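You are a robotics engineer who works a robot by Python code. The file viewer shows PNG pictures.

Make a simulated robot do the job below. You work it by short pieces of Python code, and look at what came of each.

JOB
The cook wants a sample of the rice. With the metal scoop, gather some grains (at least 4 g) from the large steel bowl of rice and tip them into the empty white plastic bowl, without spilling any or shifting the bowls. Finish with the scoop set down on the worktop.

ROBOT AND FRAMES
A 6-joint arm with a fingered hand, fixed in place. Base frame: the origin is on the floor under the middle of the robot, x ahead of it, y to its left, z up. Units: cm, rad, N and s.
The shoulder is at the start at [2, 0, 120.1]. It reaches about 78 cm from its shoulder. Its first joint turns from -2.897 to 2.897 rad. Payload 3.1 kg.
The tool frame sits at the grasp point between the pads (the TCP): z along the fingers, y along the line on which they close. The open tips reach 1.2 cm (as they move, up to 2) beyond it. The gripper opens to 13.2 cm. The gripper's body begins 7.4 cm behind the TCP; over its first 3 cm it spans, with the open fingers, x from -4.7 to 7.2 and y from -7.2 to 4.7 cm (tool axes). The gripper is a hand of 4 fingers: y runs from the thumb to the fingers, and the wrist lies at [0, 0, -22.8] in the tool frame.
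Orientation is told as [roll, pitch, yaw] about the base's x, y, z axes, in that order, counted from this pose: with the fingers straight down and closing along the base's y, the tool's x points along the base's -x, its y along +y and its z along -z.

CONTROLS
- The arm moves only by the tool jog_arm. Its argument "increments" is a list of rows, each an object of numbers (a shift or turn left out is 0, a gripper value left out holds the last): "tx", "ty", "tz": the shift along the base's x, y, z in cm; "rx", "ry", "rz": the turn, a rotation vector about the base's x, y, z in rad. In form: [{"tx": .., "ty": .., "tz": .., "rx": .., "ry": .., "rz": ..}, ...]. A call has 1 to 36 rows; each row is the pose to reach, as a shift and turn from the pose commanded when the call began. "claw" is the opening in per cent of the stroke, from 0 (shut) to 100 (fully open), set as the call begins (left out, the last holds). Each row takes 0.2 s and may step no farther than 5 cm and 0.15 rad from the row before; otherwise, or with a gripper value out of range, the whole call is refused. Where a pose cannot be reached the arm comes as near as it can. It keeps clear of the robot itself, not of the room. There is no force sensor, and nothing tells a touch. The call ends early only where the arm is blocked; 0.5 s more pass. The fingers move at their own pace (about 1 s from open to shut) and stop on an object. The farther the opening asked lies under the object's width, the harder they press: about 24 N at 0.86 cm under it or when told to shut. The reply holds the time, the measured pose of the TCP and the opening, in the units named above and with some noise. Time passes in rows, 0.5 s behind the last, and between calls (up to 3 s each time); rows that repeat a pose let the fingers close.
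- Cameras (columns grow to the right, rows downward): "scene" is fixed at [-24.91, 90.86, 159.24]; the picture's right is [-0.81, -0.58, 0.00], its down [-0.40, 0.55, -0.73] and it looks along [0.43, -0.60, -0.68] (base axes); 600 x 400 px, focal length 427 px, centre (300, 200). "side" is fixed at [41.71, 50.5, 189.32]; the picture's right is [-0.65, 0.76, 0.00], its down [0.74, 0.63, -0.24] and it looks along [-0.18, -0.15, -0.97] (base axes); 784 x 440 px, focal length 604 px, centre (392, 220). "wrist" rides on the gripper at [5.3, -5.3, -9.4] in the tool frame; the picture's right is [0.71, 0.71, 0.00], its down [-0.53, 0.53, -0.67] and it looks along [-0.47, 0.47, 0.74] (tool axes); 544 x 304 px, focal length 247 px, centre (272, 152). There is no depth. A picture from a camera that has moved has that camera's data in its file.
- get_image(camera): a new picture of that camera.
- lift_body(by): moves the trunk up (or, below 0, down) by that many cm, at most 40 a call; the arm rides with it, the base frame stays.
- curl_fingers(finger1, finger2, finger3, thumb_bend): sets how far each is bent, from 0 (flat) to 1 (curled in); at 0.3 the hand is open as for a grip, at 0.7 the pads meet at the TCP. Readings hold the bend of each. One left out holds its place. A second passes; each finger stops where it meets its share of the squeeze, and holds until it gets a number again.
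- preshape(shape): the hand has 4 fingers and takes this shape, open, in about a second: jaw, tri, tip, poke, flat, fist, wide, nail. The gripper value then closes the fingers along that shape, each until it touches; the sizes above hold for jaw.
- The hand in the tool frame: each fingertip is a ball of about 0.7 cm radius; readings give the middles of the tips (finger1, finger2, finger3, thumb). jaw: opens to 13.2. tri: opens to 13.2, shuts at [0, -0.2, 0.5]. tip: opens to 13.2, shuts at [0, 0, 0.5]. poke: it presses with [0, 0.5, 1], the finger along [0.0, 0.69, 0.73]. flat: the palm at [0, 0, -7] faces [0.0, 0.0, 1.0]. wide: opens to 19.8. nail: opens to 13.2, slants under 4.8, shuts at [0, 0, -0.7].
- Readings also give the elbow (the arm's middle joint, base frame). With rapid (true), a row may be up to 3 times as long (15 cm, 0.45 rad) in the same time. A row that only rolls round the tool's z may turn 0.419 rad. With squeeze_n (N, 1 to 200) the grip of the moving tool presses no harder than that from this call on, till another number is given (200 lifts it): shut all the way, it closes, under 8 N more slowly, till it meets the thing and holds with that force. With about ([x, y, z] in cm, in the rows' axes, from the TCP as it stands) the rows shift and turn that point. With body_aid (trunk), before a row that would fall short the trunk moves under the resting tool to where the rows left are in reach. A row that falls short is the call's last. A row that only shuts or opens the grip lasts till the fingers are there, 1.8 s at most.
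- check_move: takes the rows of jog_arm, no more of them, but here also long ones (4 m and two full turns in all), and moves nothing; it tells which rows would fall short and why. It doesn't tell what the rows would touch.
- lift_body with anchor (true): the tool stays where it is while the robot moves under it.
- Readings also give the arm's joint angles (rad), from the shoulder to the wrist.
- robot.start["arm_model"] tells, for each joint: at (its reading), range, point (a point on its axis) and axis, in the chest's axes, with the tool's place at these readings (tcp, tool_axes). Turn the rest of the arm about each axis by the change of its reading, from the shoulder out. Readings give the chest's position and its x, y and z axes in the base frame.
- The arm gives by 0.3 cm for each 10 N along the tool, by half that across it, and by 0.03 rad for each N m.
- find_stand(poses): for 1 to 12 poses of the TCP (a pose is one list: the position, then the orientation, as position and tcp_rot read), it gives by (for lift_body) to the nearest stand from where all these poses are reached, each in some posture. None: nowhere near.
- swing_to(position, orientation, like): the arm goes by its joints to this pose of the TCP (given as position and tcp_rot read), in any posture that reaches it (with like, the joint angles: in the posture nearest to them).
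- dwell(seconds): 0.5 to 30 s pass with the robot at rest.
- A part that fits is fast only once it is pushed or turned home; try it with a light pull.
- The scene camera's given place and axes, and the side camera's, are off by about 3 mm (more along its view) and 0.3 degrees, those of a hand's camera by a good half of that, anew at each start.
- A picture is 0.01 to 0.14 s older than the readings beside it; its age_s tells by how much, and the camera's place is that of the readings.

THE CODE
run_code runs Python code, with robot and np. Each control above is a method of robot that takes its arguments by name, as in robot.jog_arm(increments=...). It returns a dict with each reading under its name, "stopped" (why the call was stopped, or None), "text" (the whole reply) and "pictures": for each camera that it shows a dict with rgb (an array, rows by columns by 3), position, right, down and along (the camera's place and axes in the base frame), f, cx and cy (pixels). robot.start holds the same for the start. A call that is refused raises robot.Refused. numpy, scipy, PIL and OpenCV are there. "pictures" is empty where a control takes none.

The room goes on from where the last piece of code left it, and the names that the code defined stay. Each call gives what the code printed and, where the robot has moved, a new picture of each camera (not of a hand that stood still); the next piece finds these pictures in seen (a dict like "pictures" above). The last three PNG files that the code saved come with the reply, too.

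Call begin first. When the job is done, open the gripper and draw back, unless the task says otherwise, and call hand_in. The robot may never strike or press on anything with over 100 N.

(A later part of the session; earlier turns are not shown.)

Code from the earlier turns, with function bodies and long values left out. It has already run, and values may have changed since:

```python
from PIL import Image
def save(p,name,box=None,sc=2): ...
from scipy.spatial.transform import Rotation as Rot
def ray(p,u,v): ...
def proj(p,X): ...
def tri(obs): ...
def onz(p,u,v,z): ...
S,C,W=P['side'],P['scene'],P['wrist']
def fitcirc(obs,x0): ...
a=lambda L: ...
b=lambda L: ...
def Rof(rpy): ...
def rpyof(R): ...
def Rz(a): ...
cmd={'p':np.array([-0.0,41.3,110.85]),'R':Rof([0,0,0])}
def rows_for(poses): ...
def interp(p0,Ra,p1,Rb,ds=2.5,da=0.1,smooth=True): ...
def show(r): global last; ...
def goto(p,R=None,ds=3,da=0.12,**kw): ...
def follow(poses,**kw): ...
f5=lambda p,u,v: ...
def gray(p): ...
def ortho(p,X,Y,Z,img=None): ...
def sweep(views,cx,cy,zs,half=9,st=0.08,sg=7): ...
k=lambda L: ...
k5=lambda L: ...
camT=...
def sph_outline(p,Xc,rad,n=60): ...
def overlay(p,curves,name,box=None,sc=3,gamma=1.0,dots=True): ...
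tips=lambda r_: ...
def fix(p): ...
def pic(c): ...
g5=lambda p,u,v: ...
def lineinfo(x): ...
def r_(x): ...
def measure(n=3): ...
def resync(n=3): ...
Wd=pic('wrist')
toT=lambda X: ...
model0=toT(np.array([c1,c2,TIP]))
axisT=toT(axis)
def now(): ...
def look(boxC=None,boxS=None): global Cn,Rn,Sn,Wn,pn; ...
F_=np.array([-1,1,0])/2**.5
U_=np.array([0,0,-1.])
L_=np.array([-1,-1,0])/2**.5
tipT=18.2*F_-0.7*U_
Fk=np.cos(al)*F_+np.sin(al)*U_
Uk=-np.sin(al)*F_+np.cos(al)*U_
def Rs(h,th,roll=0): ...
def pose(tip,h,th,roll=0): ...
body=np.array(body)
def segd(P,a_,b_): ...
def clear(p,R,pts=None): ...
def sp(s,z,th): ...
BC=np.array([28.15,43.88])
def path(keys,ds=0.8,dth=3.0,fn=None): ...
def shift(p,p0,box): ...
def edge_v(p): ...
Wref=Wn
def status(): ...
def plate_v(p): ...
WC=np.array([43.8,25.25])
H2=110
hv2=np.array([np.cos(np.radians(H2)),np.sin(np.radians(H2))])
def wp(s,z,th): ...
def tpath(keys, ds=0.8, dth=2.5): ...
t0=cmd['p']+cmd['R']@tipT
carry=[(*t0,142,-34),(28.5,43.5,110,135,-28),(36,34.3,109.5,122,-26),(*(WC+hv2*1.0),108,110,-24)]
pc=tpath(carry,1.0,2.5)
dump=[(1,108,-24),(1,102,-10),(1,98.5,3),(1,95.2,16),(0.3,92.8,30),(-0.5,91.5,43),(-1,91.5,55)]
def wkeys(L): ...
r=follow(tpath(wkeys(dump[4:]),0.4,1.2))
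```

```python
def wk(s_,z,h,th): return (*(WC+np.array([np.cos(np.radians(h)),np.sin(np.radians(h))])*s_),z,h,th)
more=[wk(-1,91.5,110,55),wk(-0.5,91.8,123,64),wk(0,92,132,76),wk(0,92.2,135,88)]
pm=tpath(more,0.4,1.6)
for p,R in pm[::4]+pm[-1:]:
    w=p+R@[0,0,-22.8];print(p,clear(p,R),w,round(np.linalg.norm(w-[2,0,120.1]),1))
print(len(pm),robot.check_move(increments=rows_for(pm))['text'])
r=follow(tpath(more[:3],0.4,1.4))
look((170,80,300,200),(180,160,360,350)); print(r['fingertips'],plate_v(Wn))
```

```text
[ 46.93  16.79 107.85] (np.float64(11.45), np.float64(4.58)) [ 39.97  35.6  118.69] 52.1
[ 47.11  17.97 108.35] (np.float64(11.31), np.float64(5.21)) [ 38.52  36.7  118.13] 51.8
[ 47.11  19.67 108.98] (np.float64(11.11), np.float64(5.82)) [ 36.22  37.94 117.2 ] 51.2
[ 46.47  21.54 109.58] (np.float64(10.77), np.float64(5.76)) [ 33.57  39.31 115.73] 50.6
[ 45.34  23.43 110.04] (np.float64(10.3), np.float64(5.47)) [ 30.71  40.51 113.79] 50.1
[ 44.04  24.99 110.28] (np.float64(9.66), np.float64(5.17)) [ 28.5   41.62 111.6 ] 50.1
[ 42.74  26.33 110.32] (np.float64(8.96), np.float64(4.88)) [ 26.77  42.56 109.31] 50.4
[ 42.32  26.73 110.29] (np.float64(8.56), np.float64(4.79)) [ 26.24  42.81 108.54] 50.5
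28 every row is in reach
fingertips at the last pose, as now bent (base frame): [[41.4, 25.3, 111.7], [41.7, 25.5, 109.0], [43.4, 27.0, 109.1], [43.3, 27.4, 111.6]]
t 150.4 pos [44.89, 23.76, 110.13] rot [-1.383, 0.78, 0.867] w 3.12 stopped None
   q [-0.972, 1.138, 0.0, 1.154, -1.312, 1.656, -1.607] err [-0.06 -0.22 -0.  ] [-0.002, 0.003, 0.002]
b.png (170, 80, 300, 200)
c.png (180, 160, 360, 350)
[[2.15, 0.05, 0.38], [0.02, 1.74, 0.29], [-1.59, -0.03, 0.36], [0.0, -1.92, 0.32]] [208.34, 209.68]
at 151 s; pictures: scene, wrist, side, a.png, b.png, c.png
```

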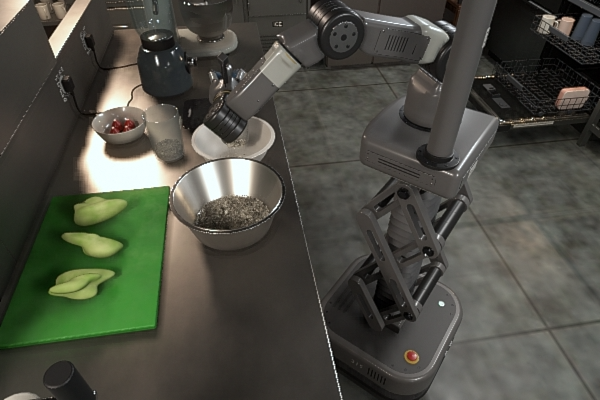

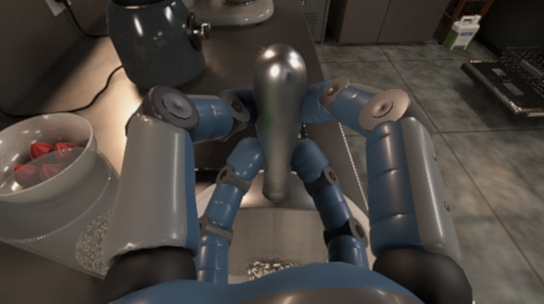

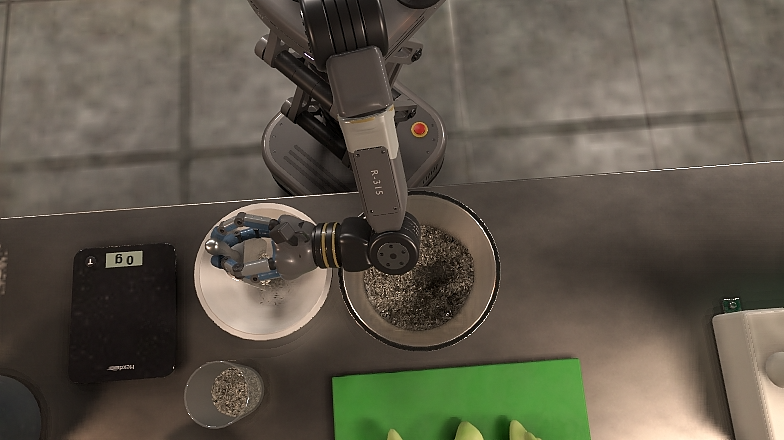

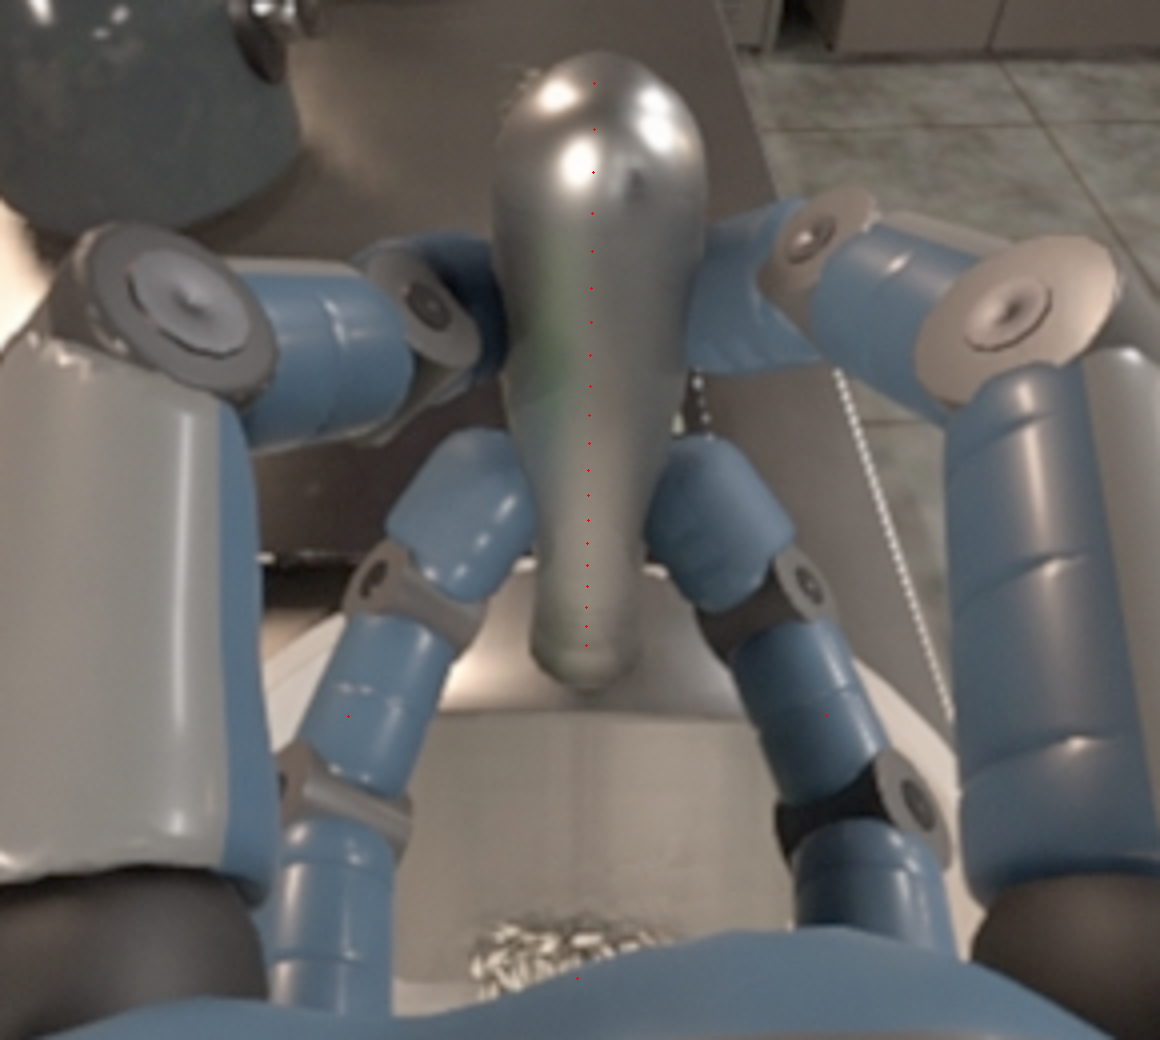

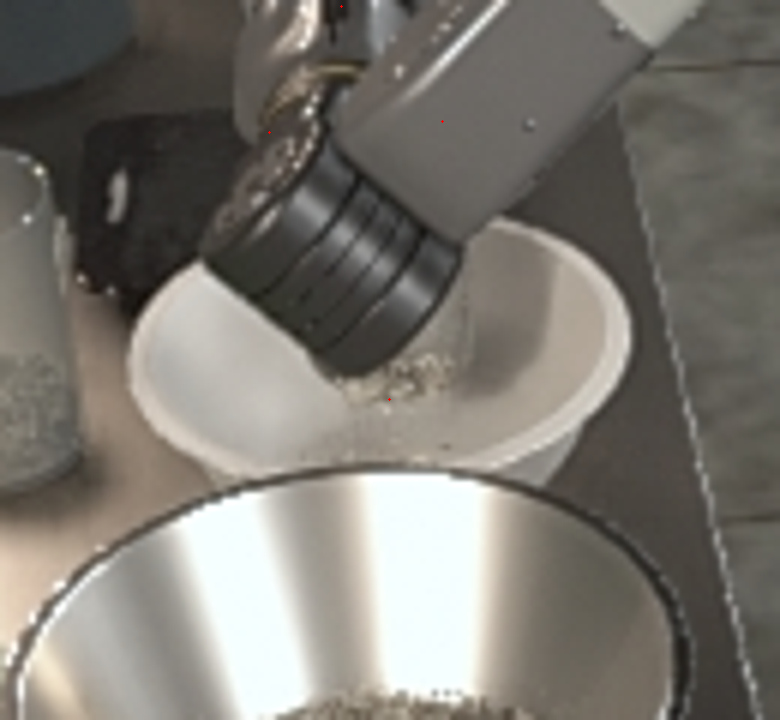

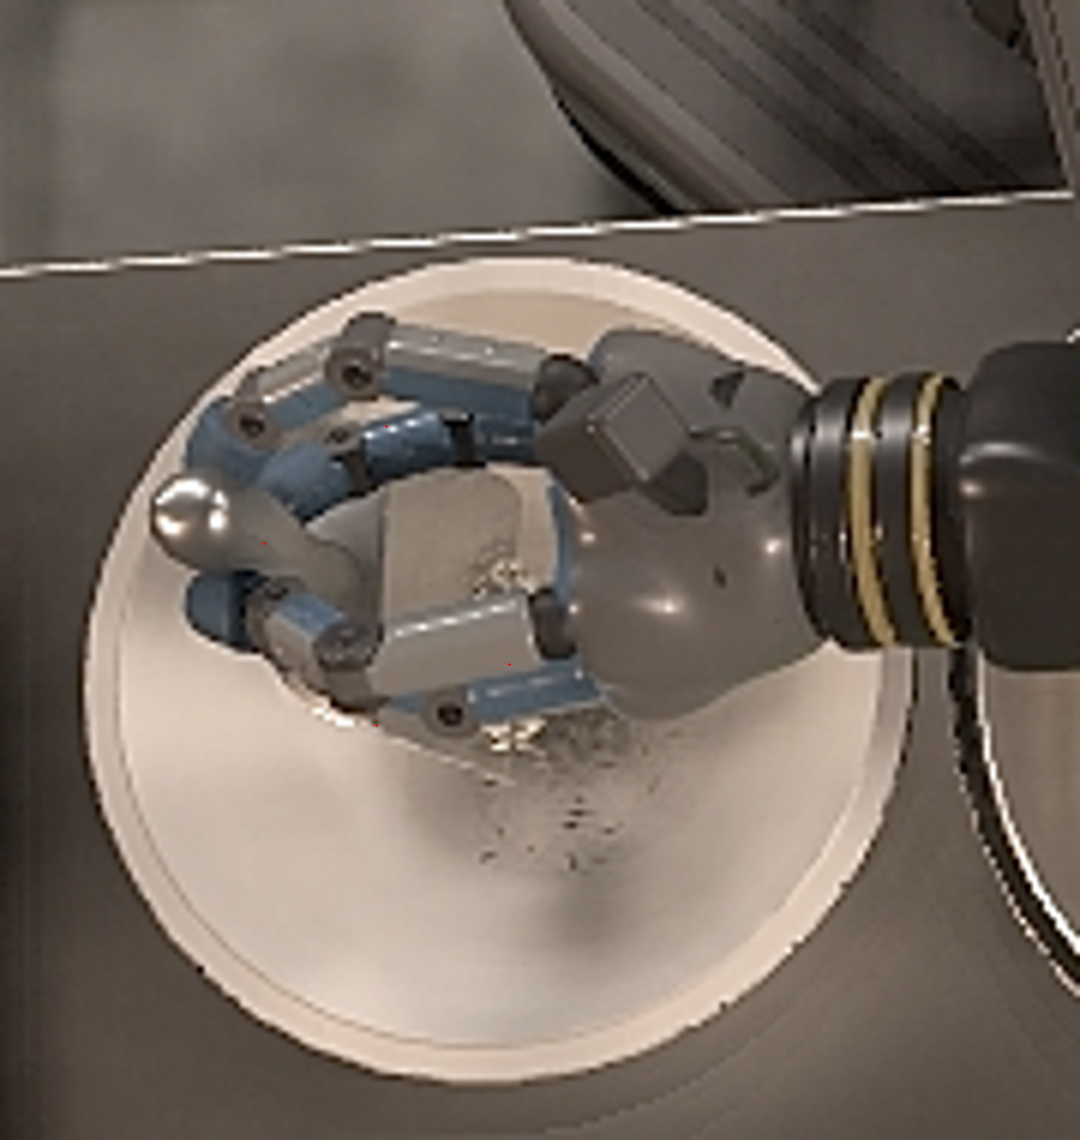

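```python
more2=[wk(0,92,132,76),wk(-0.5,92.8,138,86),wk(-1.2,94,143,96)]
pm=tpath(more2,0.4,1.3)
for p,R in pm[::4]+pm[-1:]:
    w=p+R@[0,0,-22.8];print(p,clear(p,R),w,round(np.linalg.norm(w-[2,0,120.1]),1))
t=robot.check_move(increments=rows_for(pm))['text'];print(t)
if 'every row' in t:
    r=follow(pm)
    look((170,80,300,230),(180,160,360,350)); print(r['fingertips'],plate_v(Wn))
```

```text
[ 44.91  24.03 110.16] (np.float64(9.99), np.float64(5.36)) [ 29.73  40.79 113.08] 49.8
[ 44.3   24.75 110.51] (np.float64(9.76), np.float64(5.39)) [ 28.43  41.04 112.04] 49.5
[ 43.34  25.68 110.88] (np.float64(9.42), np.float64(5.43)) [ 26.6   41.15 110.42] 48.9
[ 42.37  26.48 111.27] (np.float64(9.17), np.float64(5.57)) [ 25.04  41.08 108.83] 48.4
[ 41.41  27.11 111.56] (np.float64(8.81), np.float64(5.74)) [ 23.7   40.82 107.25] 48.0
[ 41.09  27.29 111.63] (np.float64(8.66), np.float64(5.8)) [ 23.31  40.69 106.73] 47.8
every row is in reach
fingertips at the last pose, as now bent (base frame): [[40.1, 25.9, 113.1], [40.7, 25.8, 110.4], [42.2, 27.7, 110.5], [41.8, 28.2, 112.9]]
t 156.0 pos [40.93, 27.19, 111.51] rot [-1.87, 0.762, 0.714] w 3.12 stopped None
   q [-1.087, 1.213, 0.0, 1.295, -1.566, 1.841, -1.431] err [-0.16 -0.1  -0.12] [0.001, 0.001, -0.001]
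b.png (170, 80, 300, 230)
c.png (180, 160, 360, 350)
[[2.15, 0.05, 0.38], [0.02, 1.74, 0.29], [-1.59, -0.03, 0.36], [0.0, -1.92, 0.32]] [207.43, 209.9]
at 157 s; pictures: scene, wrist, side, a.png, b.png, c.png
```

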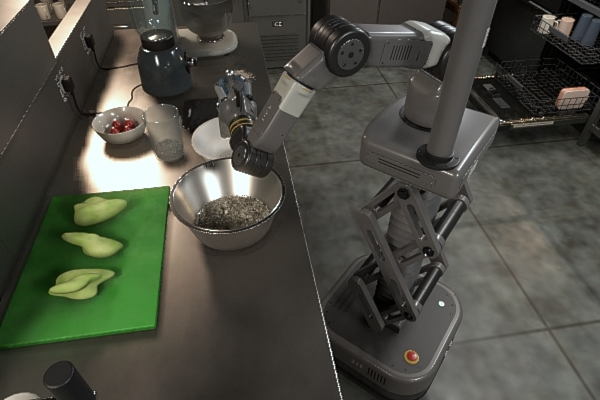

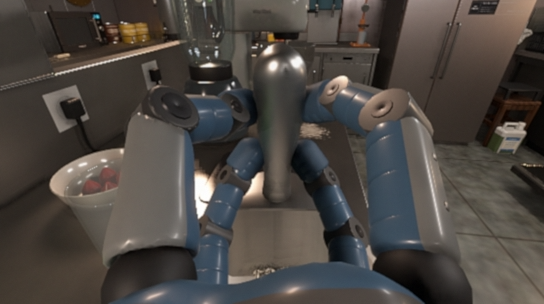

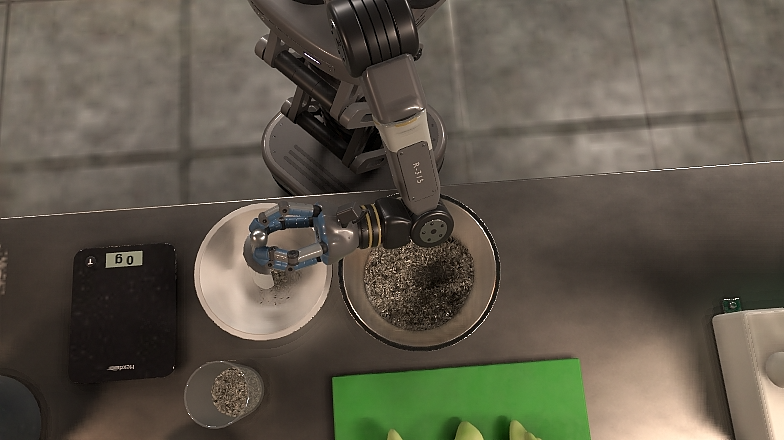

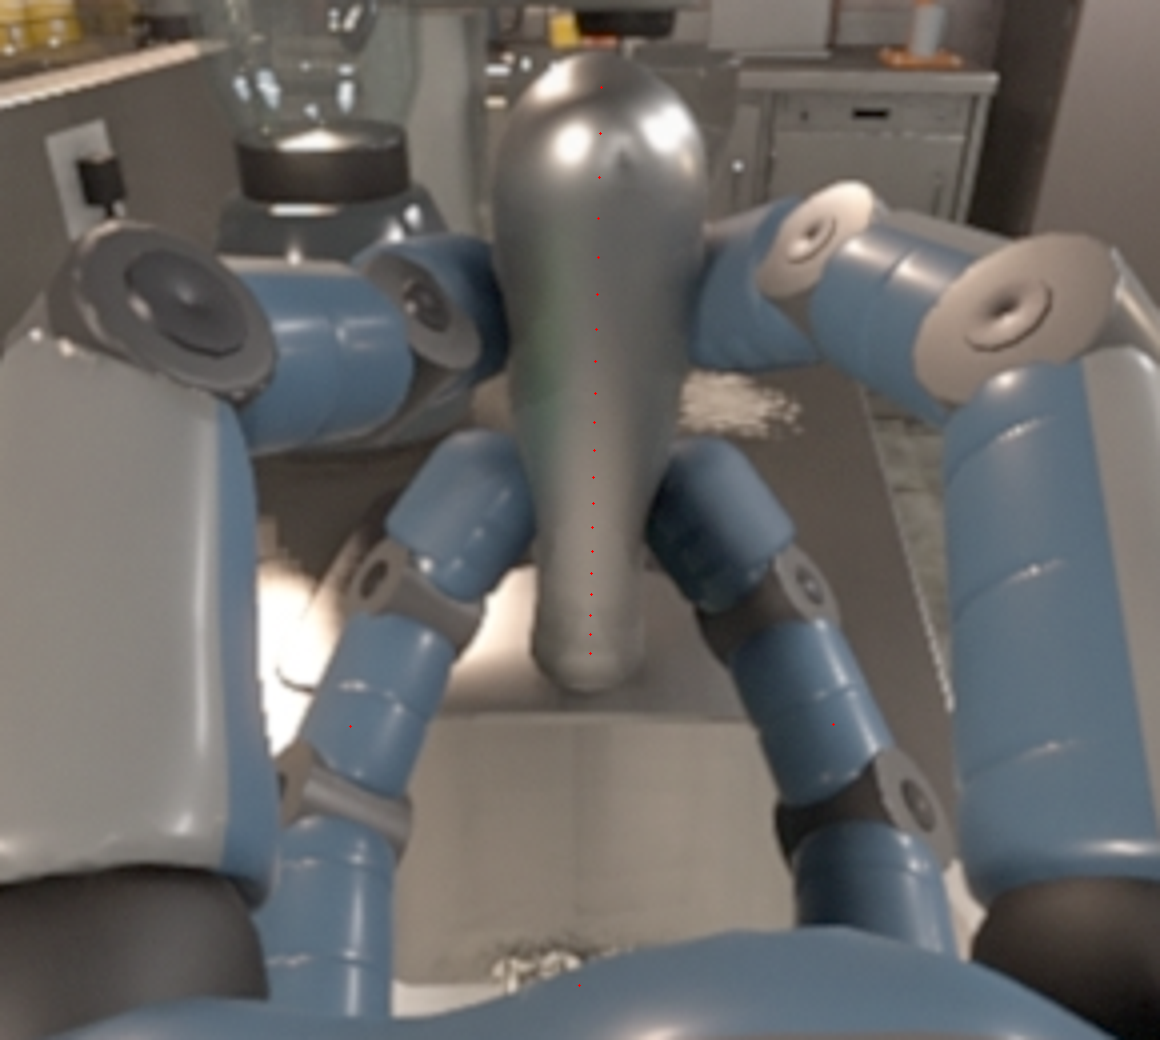

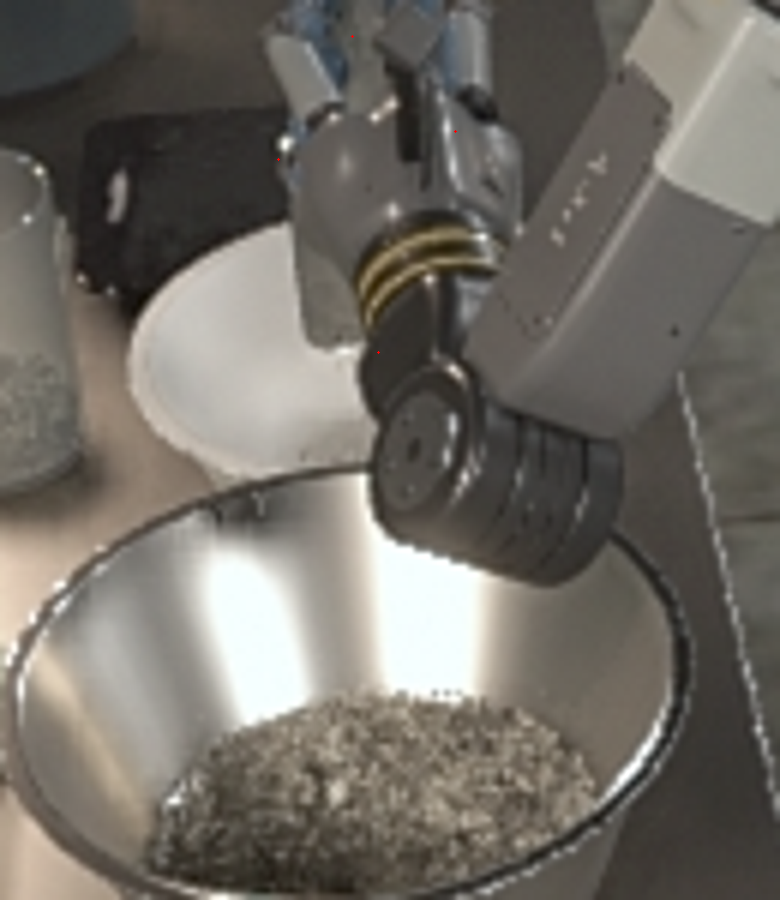

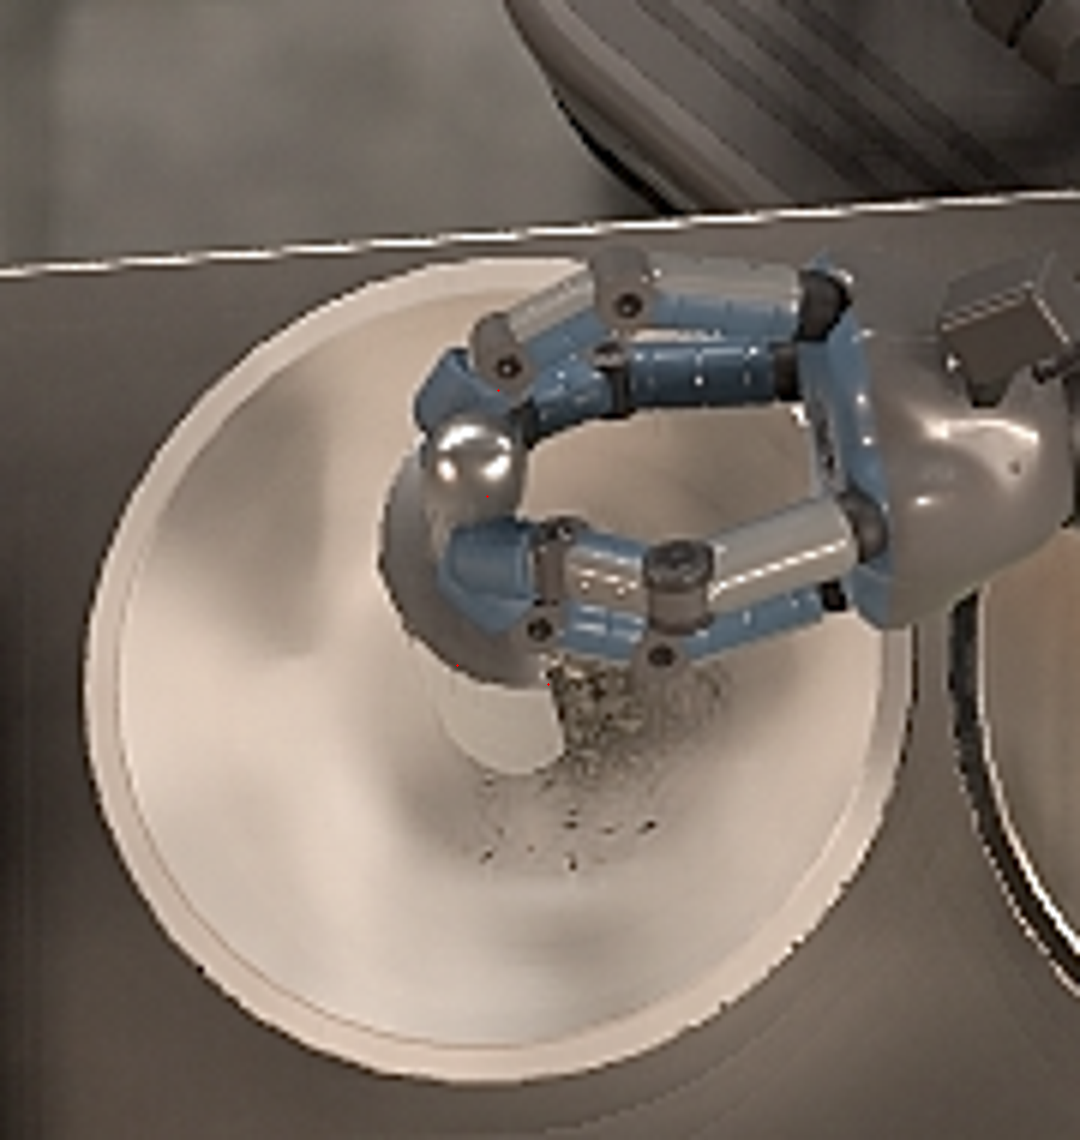

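```python
back=[wk(-1.2,94,143,96),wk(-0.5,94,138,84),wk(0,94,128,62),wk(0.5,96,122,35),wk(1,99.5,118,10),wk(1,104,116,-12)]
pm=tpath(back,0.8,3)
print(min(clear(p,R)[0] for p,R in pm),min(clear(p,R)[1] for p,R in pm),max(np.linalg.norm(p+R@[0,0,-22.8]-[2,0,120.1]) for p,R in pm),len(pm))
r=follow(pm)
look((170,80,300,200),(180,160,360,350)); print(r['fingertips'],plate_v(Wn))
```

```text
8.79 5.24 51.20695926347104 40
t 164.7 pos [51.36, 9.74, 103.53] rot [-0.005, 0.007, 1.247] w 3.21 stopped None
   q [-0.197, 0.918, 0.0, 1.065, -0.007, 1.154, -2.616] err [-0.12 -0.13 -0.07] [-0.002, 0.001, -0.002]
t 166.0 pos [51.24, 9.66, 102.83] rot [0.07, -0.073, 1.233] w 3.21 stopped None
   q [-0.148, 0.955, 0.0, 1.025, 0.105, 1.192, -2.698] err [-0.09 -0.15 -0.09] [0.004, -0.001, -0.004]
b.png (170, 80, 300, 200)
c.png (180, 160, 360, 350)
[[2.15, 0.05, 0.38], [0.02, 1.74, 0.29], [-1.59, -0.03, 0.36], [0.0, -1.92, 0.32]] [206.0, 207.18]
at 167 s; pictures: scene, wrist, side, a.png, b.png, c.png
```

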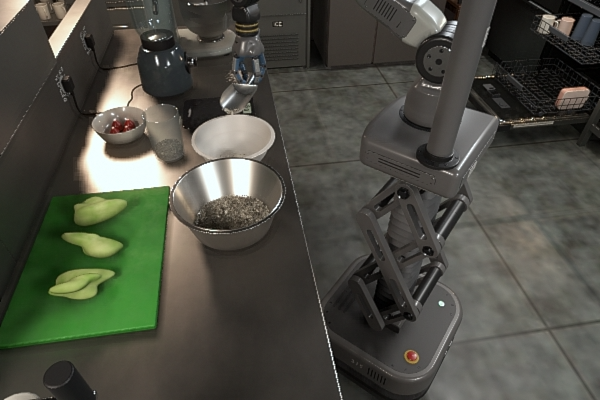

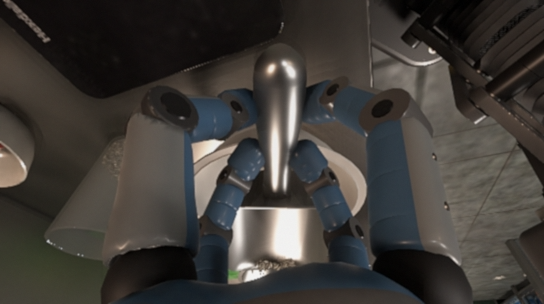

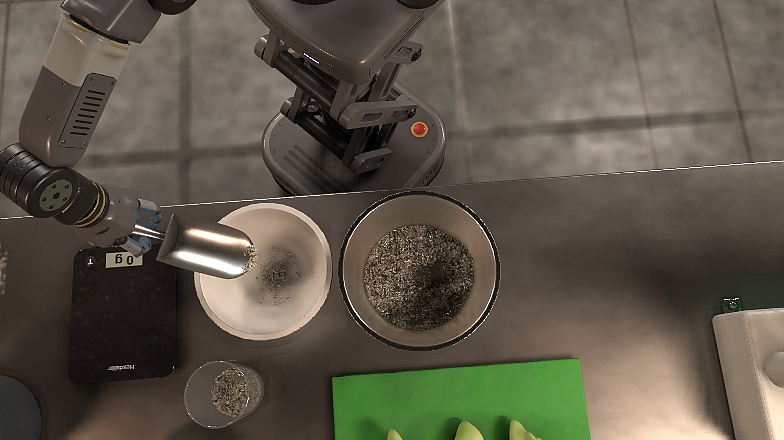

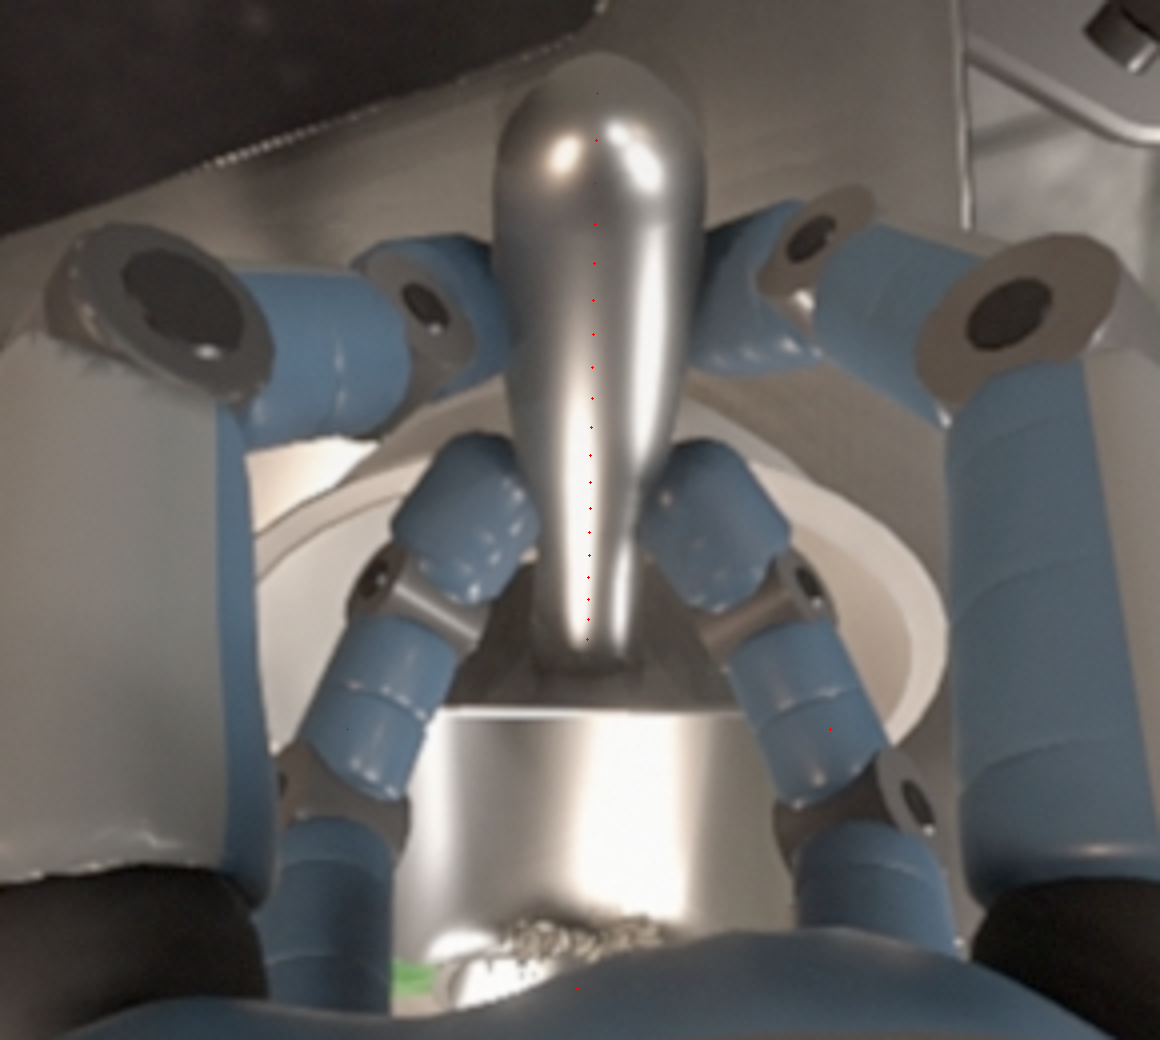

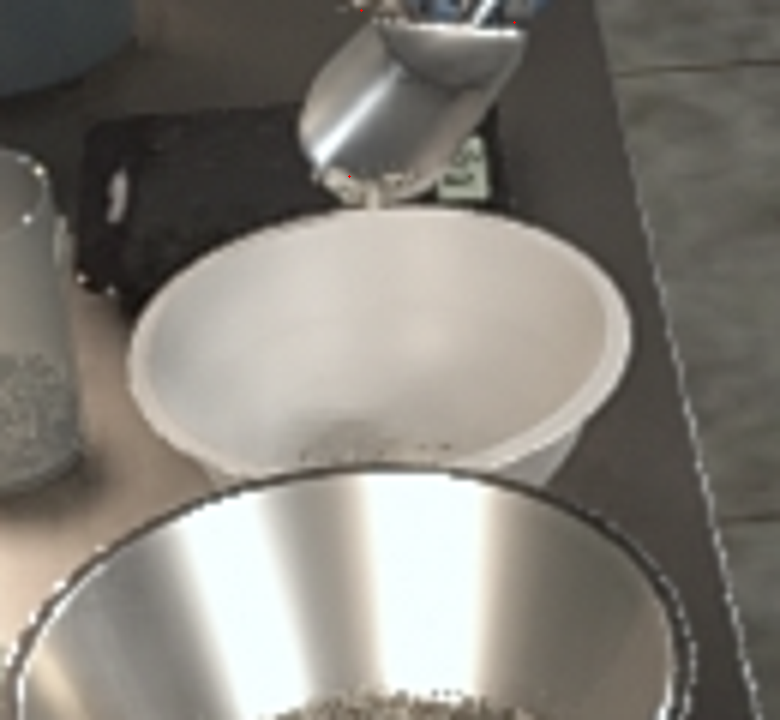

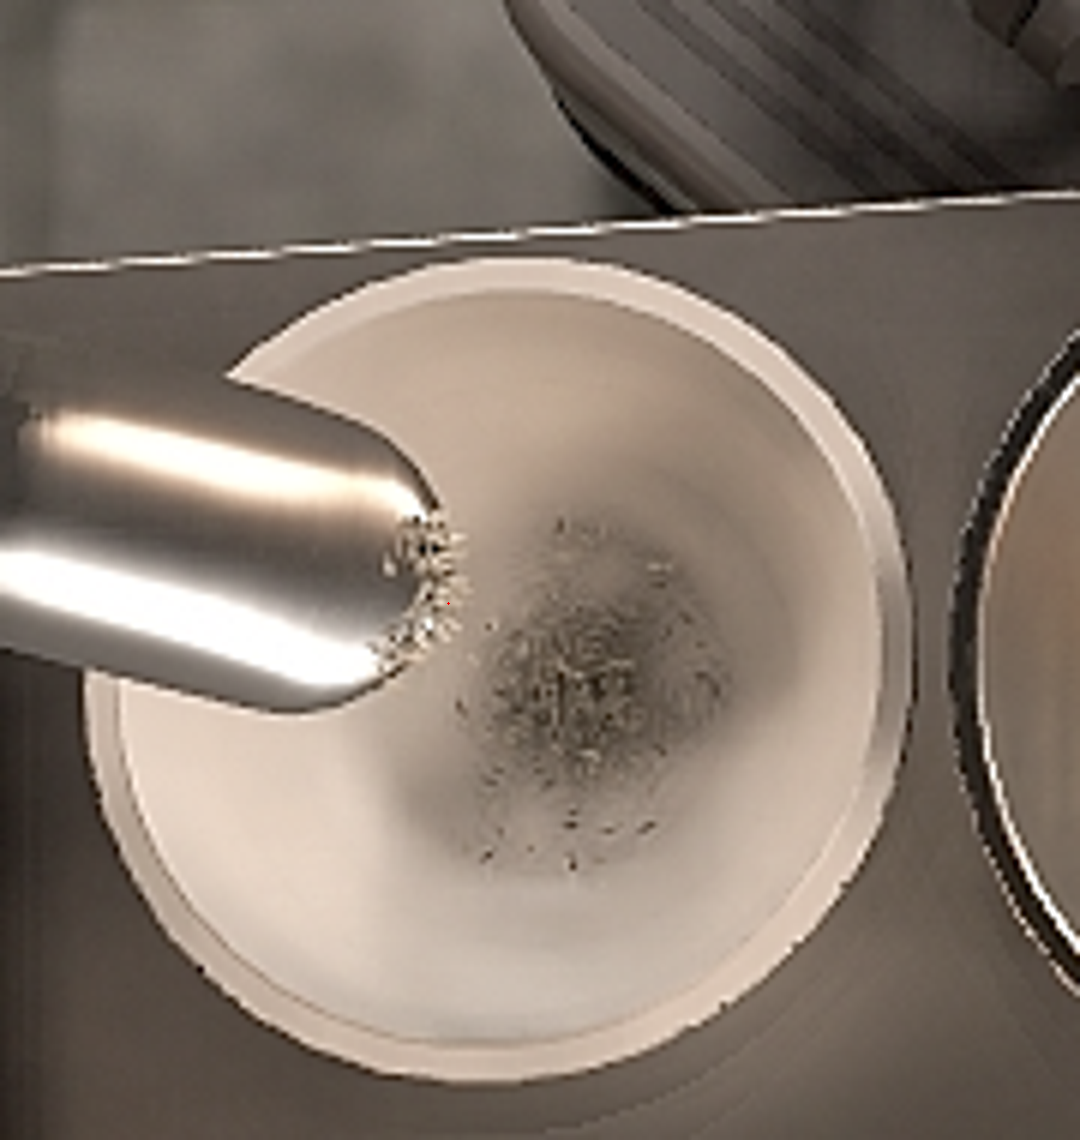

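```python
camF=dict(camT); camF['position']=camT['position']-0.265*camT['right']
def feat(dl,dx):
    Rm=Rot.from_rotvec(L_*np.radians(dl)).as_matrix(); c0=-0.45*U_
    mv=lambda X:Rm@(X-c0)+c0+dx*F_
    pl=mv(4.72*F_+0.93*U_); he=mv(-3.65*F_-0.45*U_)
    return proj(camF,pl)[0,1], sph_outline(camF,he,1.05)[:,1].min(), mv(tipT)
print('sign',Rot.from_rotvec(L_*0.1).as_matrix()@F_@U_)
b0=feat(0,0);print(b0)
for dl in (0,1,2,3,-1,-2,-3):
    for dx in (0,-0.1):
        x=feat(dl,dx);print(dl,dx,round(x[0]-b0[0],2),round(x[1]-b0[1],2),'tip up',round((x[2]-tipT)@U_,2))
A=Image.new('RGB',(1500,1100))
for i,p in enumerate((Wd,Wref,Wn)):
    A.paste(Image.fromarray(p['rgb']).crop((255,35,305,65)).resize((500,300),Image.BICUBIC),(500*i,0))
    A.paste(Image.fromarray(p['rgb']).crop((230,200,280,280)).resize((500,800),Image.BICUBIC),(500*i,300))
A.save('a.png')
```

```text
sign 0.09983341664682814
(np.float64(210.90386804841944), np.float64(31.29211162013351), array([-12.87,  12.87,   0.7 ]))
0 0 0.0 0.0 tip up 0.0
0 -0.1 -1.0 -2.81 tip up 0.0
1 0 0.94 -0.48 tip up 0.32
1 -0.1 -0.06 -3.29 tip up 0.32
2 0 1.87 -0.93 tip up 0.64
2 -0.1 0.87 -3.74 tip up 0.64
3 0 2.79 -1.35 tip up 0.95
3 -0.1 1.79 -4.14 tip up 0.95
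-1 0 -0.95 0.52 tip up -0.32
-1 -0.1 -1.95 -2.3 tip up -0.32
-2 0 -1.91 1.08 tip up -0.64
-2 -0.1 -2.91 -1.74 tip up -0.64
-3 0 -2.88 1.67 tip up -0.95
-3 -0.1 -3.88 -1.16 tip up -0.95
at 167 s; pictures: a.png
```

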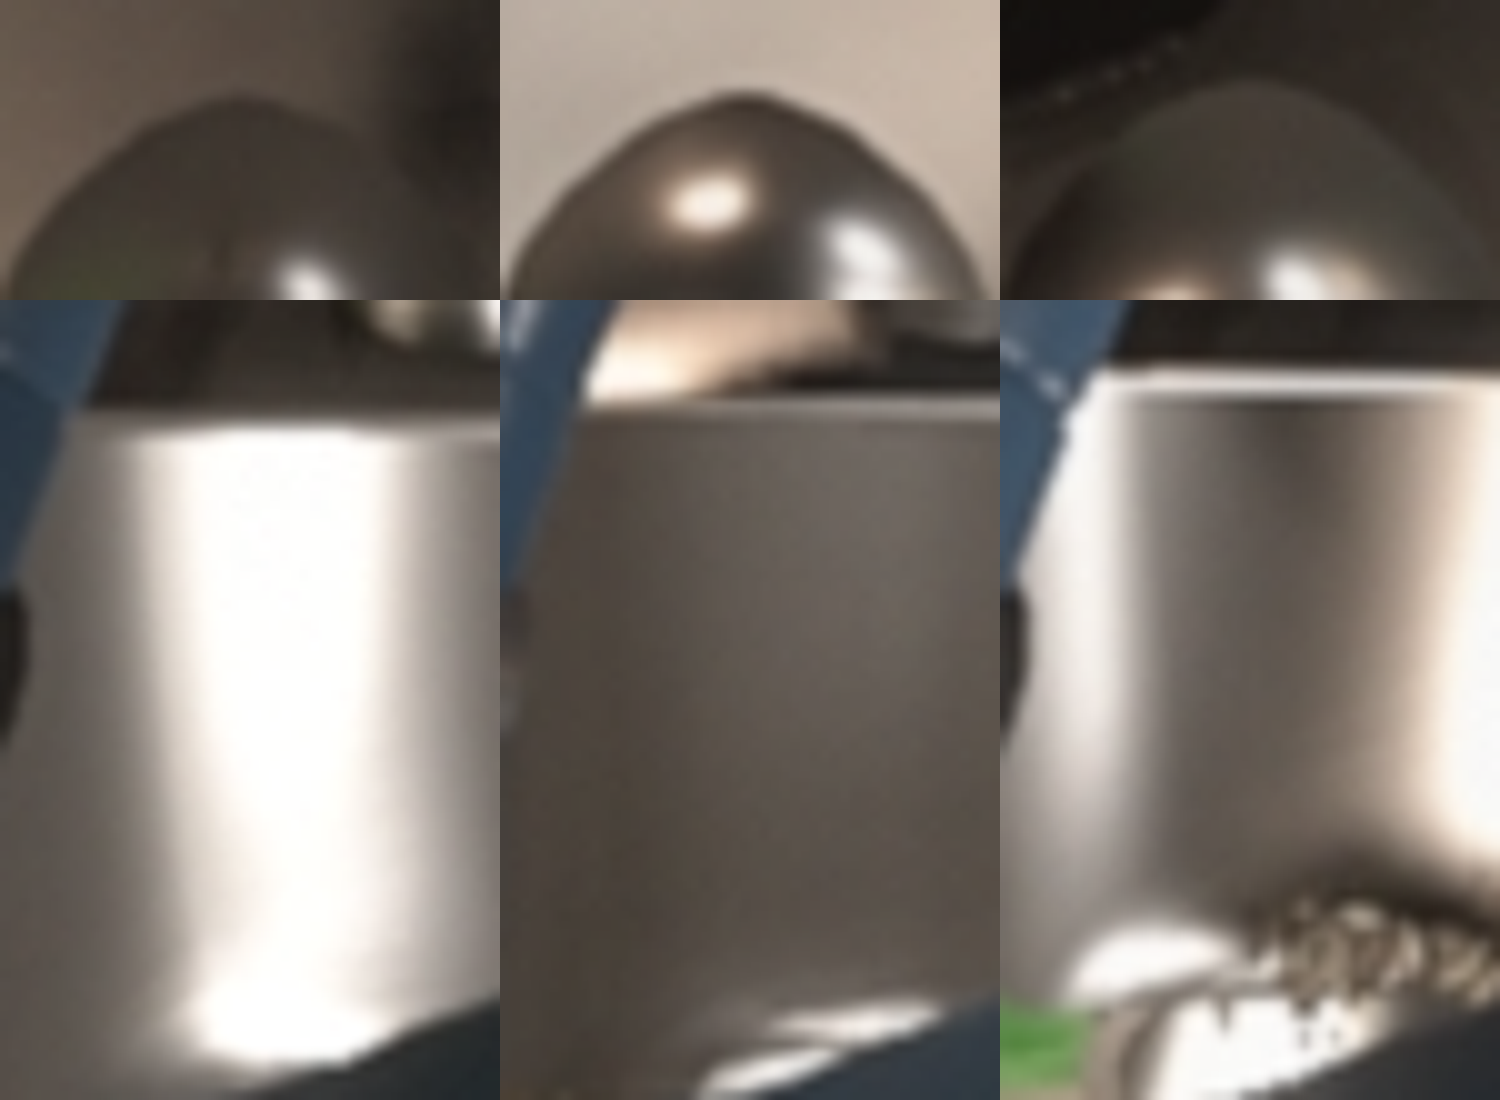

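```python
tipT0,Fk0,Uk0,body0,model00,axisT0=tipT.copy(),Fk.copy(),Uk.copy(),body.copy(),model0.copy(),axisT.copy()
nsc=12*13+20*8
def set_sag(dg):
    global tipT,Fk,Uk,body,model0,axisT
    Rm=Rot.from_rotvec(-L_*np.radians(dg)).as_matrix(); c0=-0.45*U_
    mv=lambda X:(X-c0)@Rm.T+c0-0.1*F_
    tipT=mv(tipT0);Fk=Rm@Fk0;Uk=Rm@Uk0;body=body0.copy();body[:nsc]=mv(body0[:nsc]);model0=mv(model00);axisT=mv(axisT0)
set_sag(3.0)
def bk(s_,z,h,th): return (*(BC+np.array([np.cos(np.radians(h)),np.sin(np.radians(h))])*s_),z,h,th)
def report(pm):
    c=np.array([clear(p,R) for p,R in pm]);print('n',len(pm),'clear',c.min(0),'reach',round(max(np.linalg.norm(p+R@[0,0,-22.8]-[2,0,120.1]) for p,R in pm),1))
t0=cmd['p']+cmd['R']@tipT
Hs=134
go=[(*t0,116,-9),(36,34.3,105,124,-9),bk(-1,103.5,Hs,-4),bk(-1,100,Hs,22),bk(-2,94,Hs,48),bk(-2.3,90.8,Hs,53)]
pm=tpath(go,1.4,3.5);report(pm)
stroke=[bk(-2.3,90.8,Hs,53),bk(-2,89.3,Hs,53),bk(-1,88.45,Hs,50),bk(2,88.4,Hs,39),bk(4.2,88.4,Hs,32.5),bk(5.8,88.4,Hs,29),bk(7.0,88.45,Hs,27),bk(7.55,88.7,Hs,25.5),bk(7.9,89.4,Hs,23.3),bk(8.3,90.3,Hs,20.5)]
ps=tpath(stroke,0.45,1.6);report(ps)
r=follow(pm)
if not r['stopped'] and 'short' not in r['text']:
    r=follow(ps)
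look((160,110,310,260),(330,180,510,360)); status(); print(r['fingertips'],plate_v(Wn))
```

```text
n 38 clear [2.61 5.  ] reach 53.8
n 34 clear [1.27 4.28] reach 53.9
t 174.9 pos [35.78, 35.61, 107.41] rot [-0.796, 0.616, 1.283] w 3.2 stopped None
   q [-1.171, 1.182, 0.0, 0.768, -0.862, 1.655, -1.812] err [-0.15 -0.22  0.03] [0.002, -0.004, -0.002]
t 175.8 pos [35.57, 36.02, 106.66] rot [-0.813, 0.628, 1.275] w 3.2 stopped None
   q [-1.182, 1.222, 0.0, 0.724, -0.873, 1.677, -1.813] err [-0.17 -0.01 -0.1 ] [0.003, 0.002, -0.0]
t 183.2 pos [33.34, 38.33, 99.04] rot [-0.31, 0.291, 1.504] w 3.21 stopped None
   q [-1.066, 1.08, 0.0, 0.997, -0.429, 1.222, -1.873] err [-0.05 -0.12 -0.09] [-0.001, -0.006, -0.003]
b.png (160, 110, 310, 260)
c.png (330, 180, 510, 360)
tip [22.37 49.75 90.17] (s,z) 8.1
bowl shift side (0.04, 0.02, 0.97) (0.05, -0.07, 0.88) scene (-0.2, 0.06, 0.82) white (-0.01, -0.0, 1.0)
handle end (np.int64(8), np.int64(-8), np.float32(0.21024628)) plate (np.int64(-8), np.int64(-4), np.float32(0.36795795))
Traceback (most recent call last):
  File "code32", line 22, in <module>
    look((160,110,310,260),(330,180,510,360)); status(); print(r['fingertips'],plate_v(Wn))
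                                                                               ~~~~~~~^^^^
  File "code20", line 5, in plate_v
    d=np.diff(x);i=d[:9].argmax();a_,b_,c_=d[i-1:i+2];o.append(round(float(204+i+0.5*(a_-c_)/(a_-2*b_+c_)),2))
                                  ^^^^^^^^
ValueError: not enough values to unpack (expected 3, got 0)
at 184 s; pictures: scene, wrist, side, a.png, b.png, c.png
```

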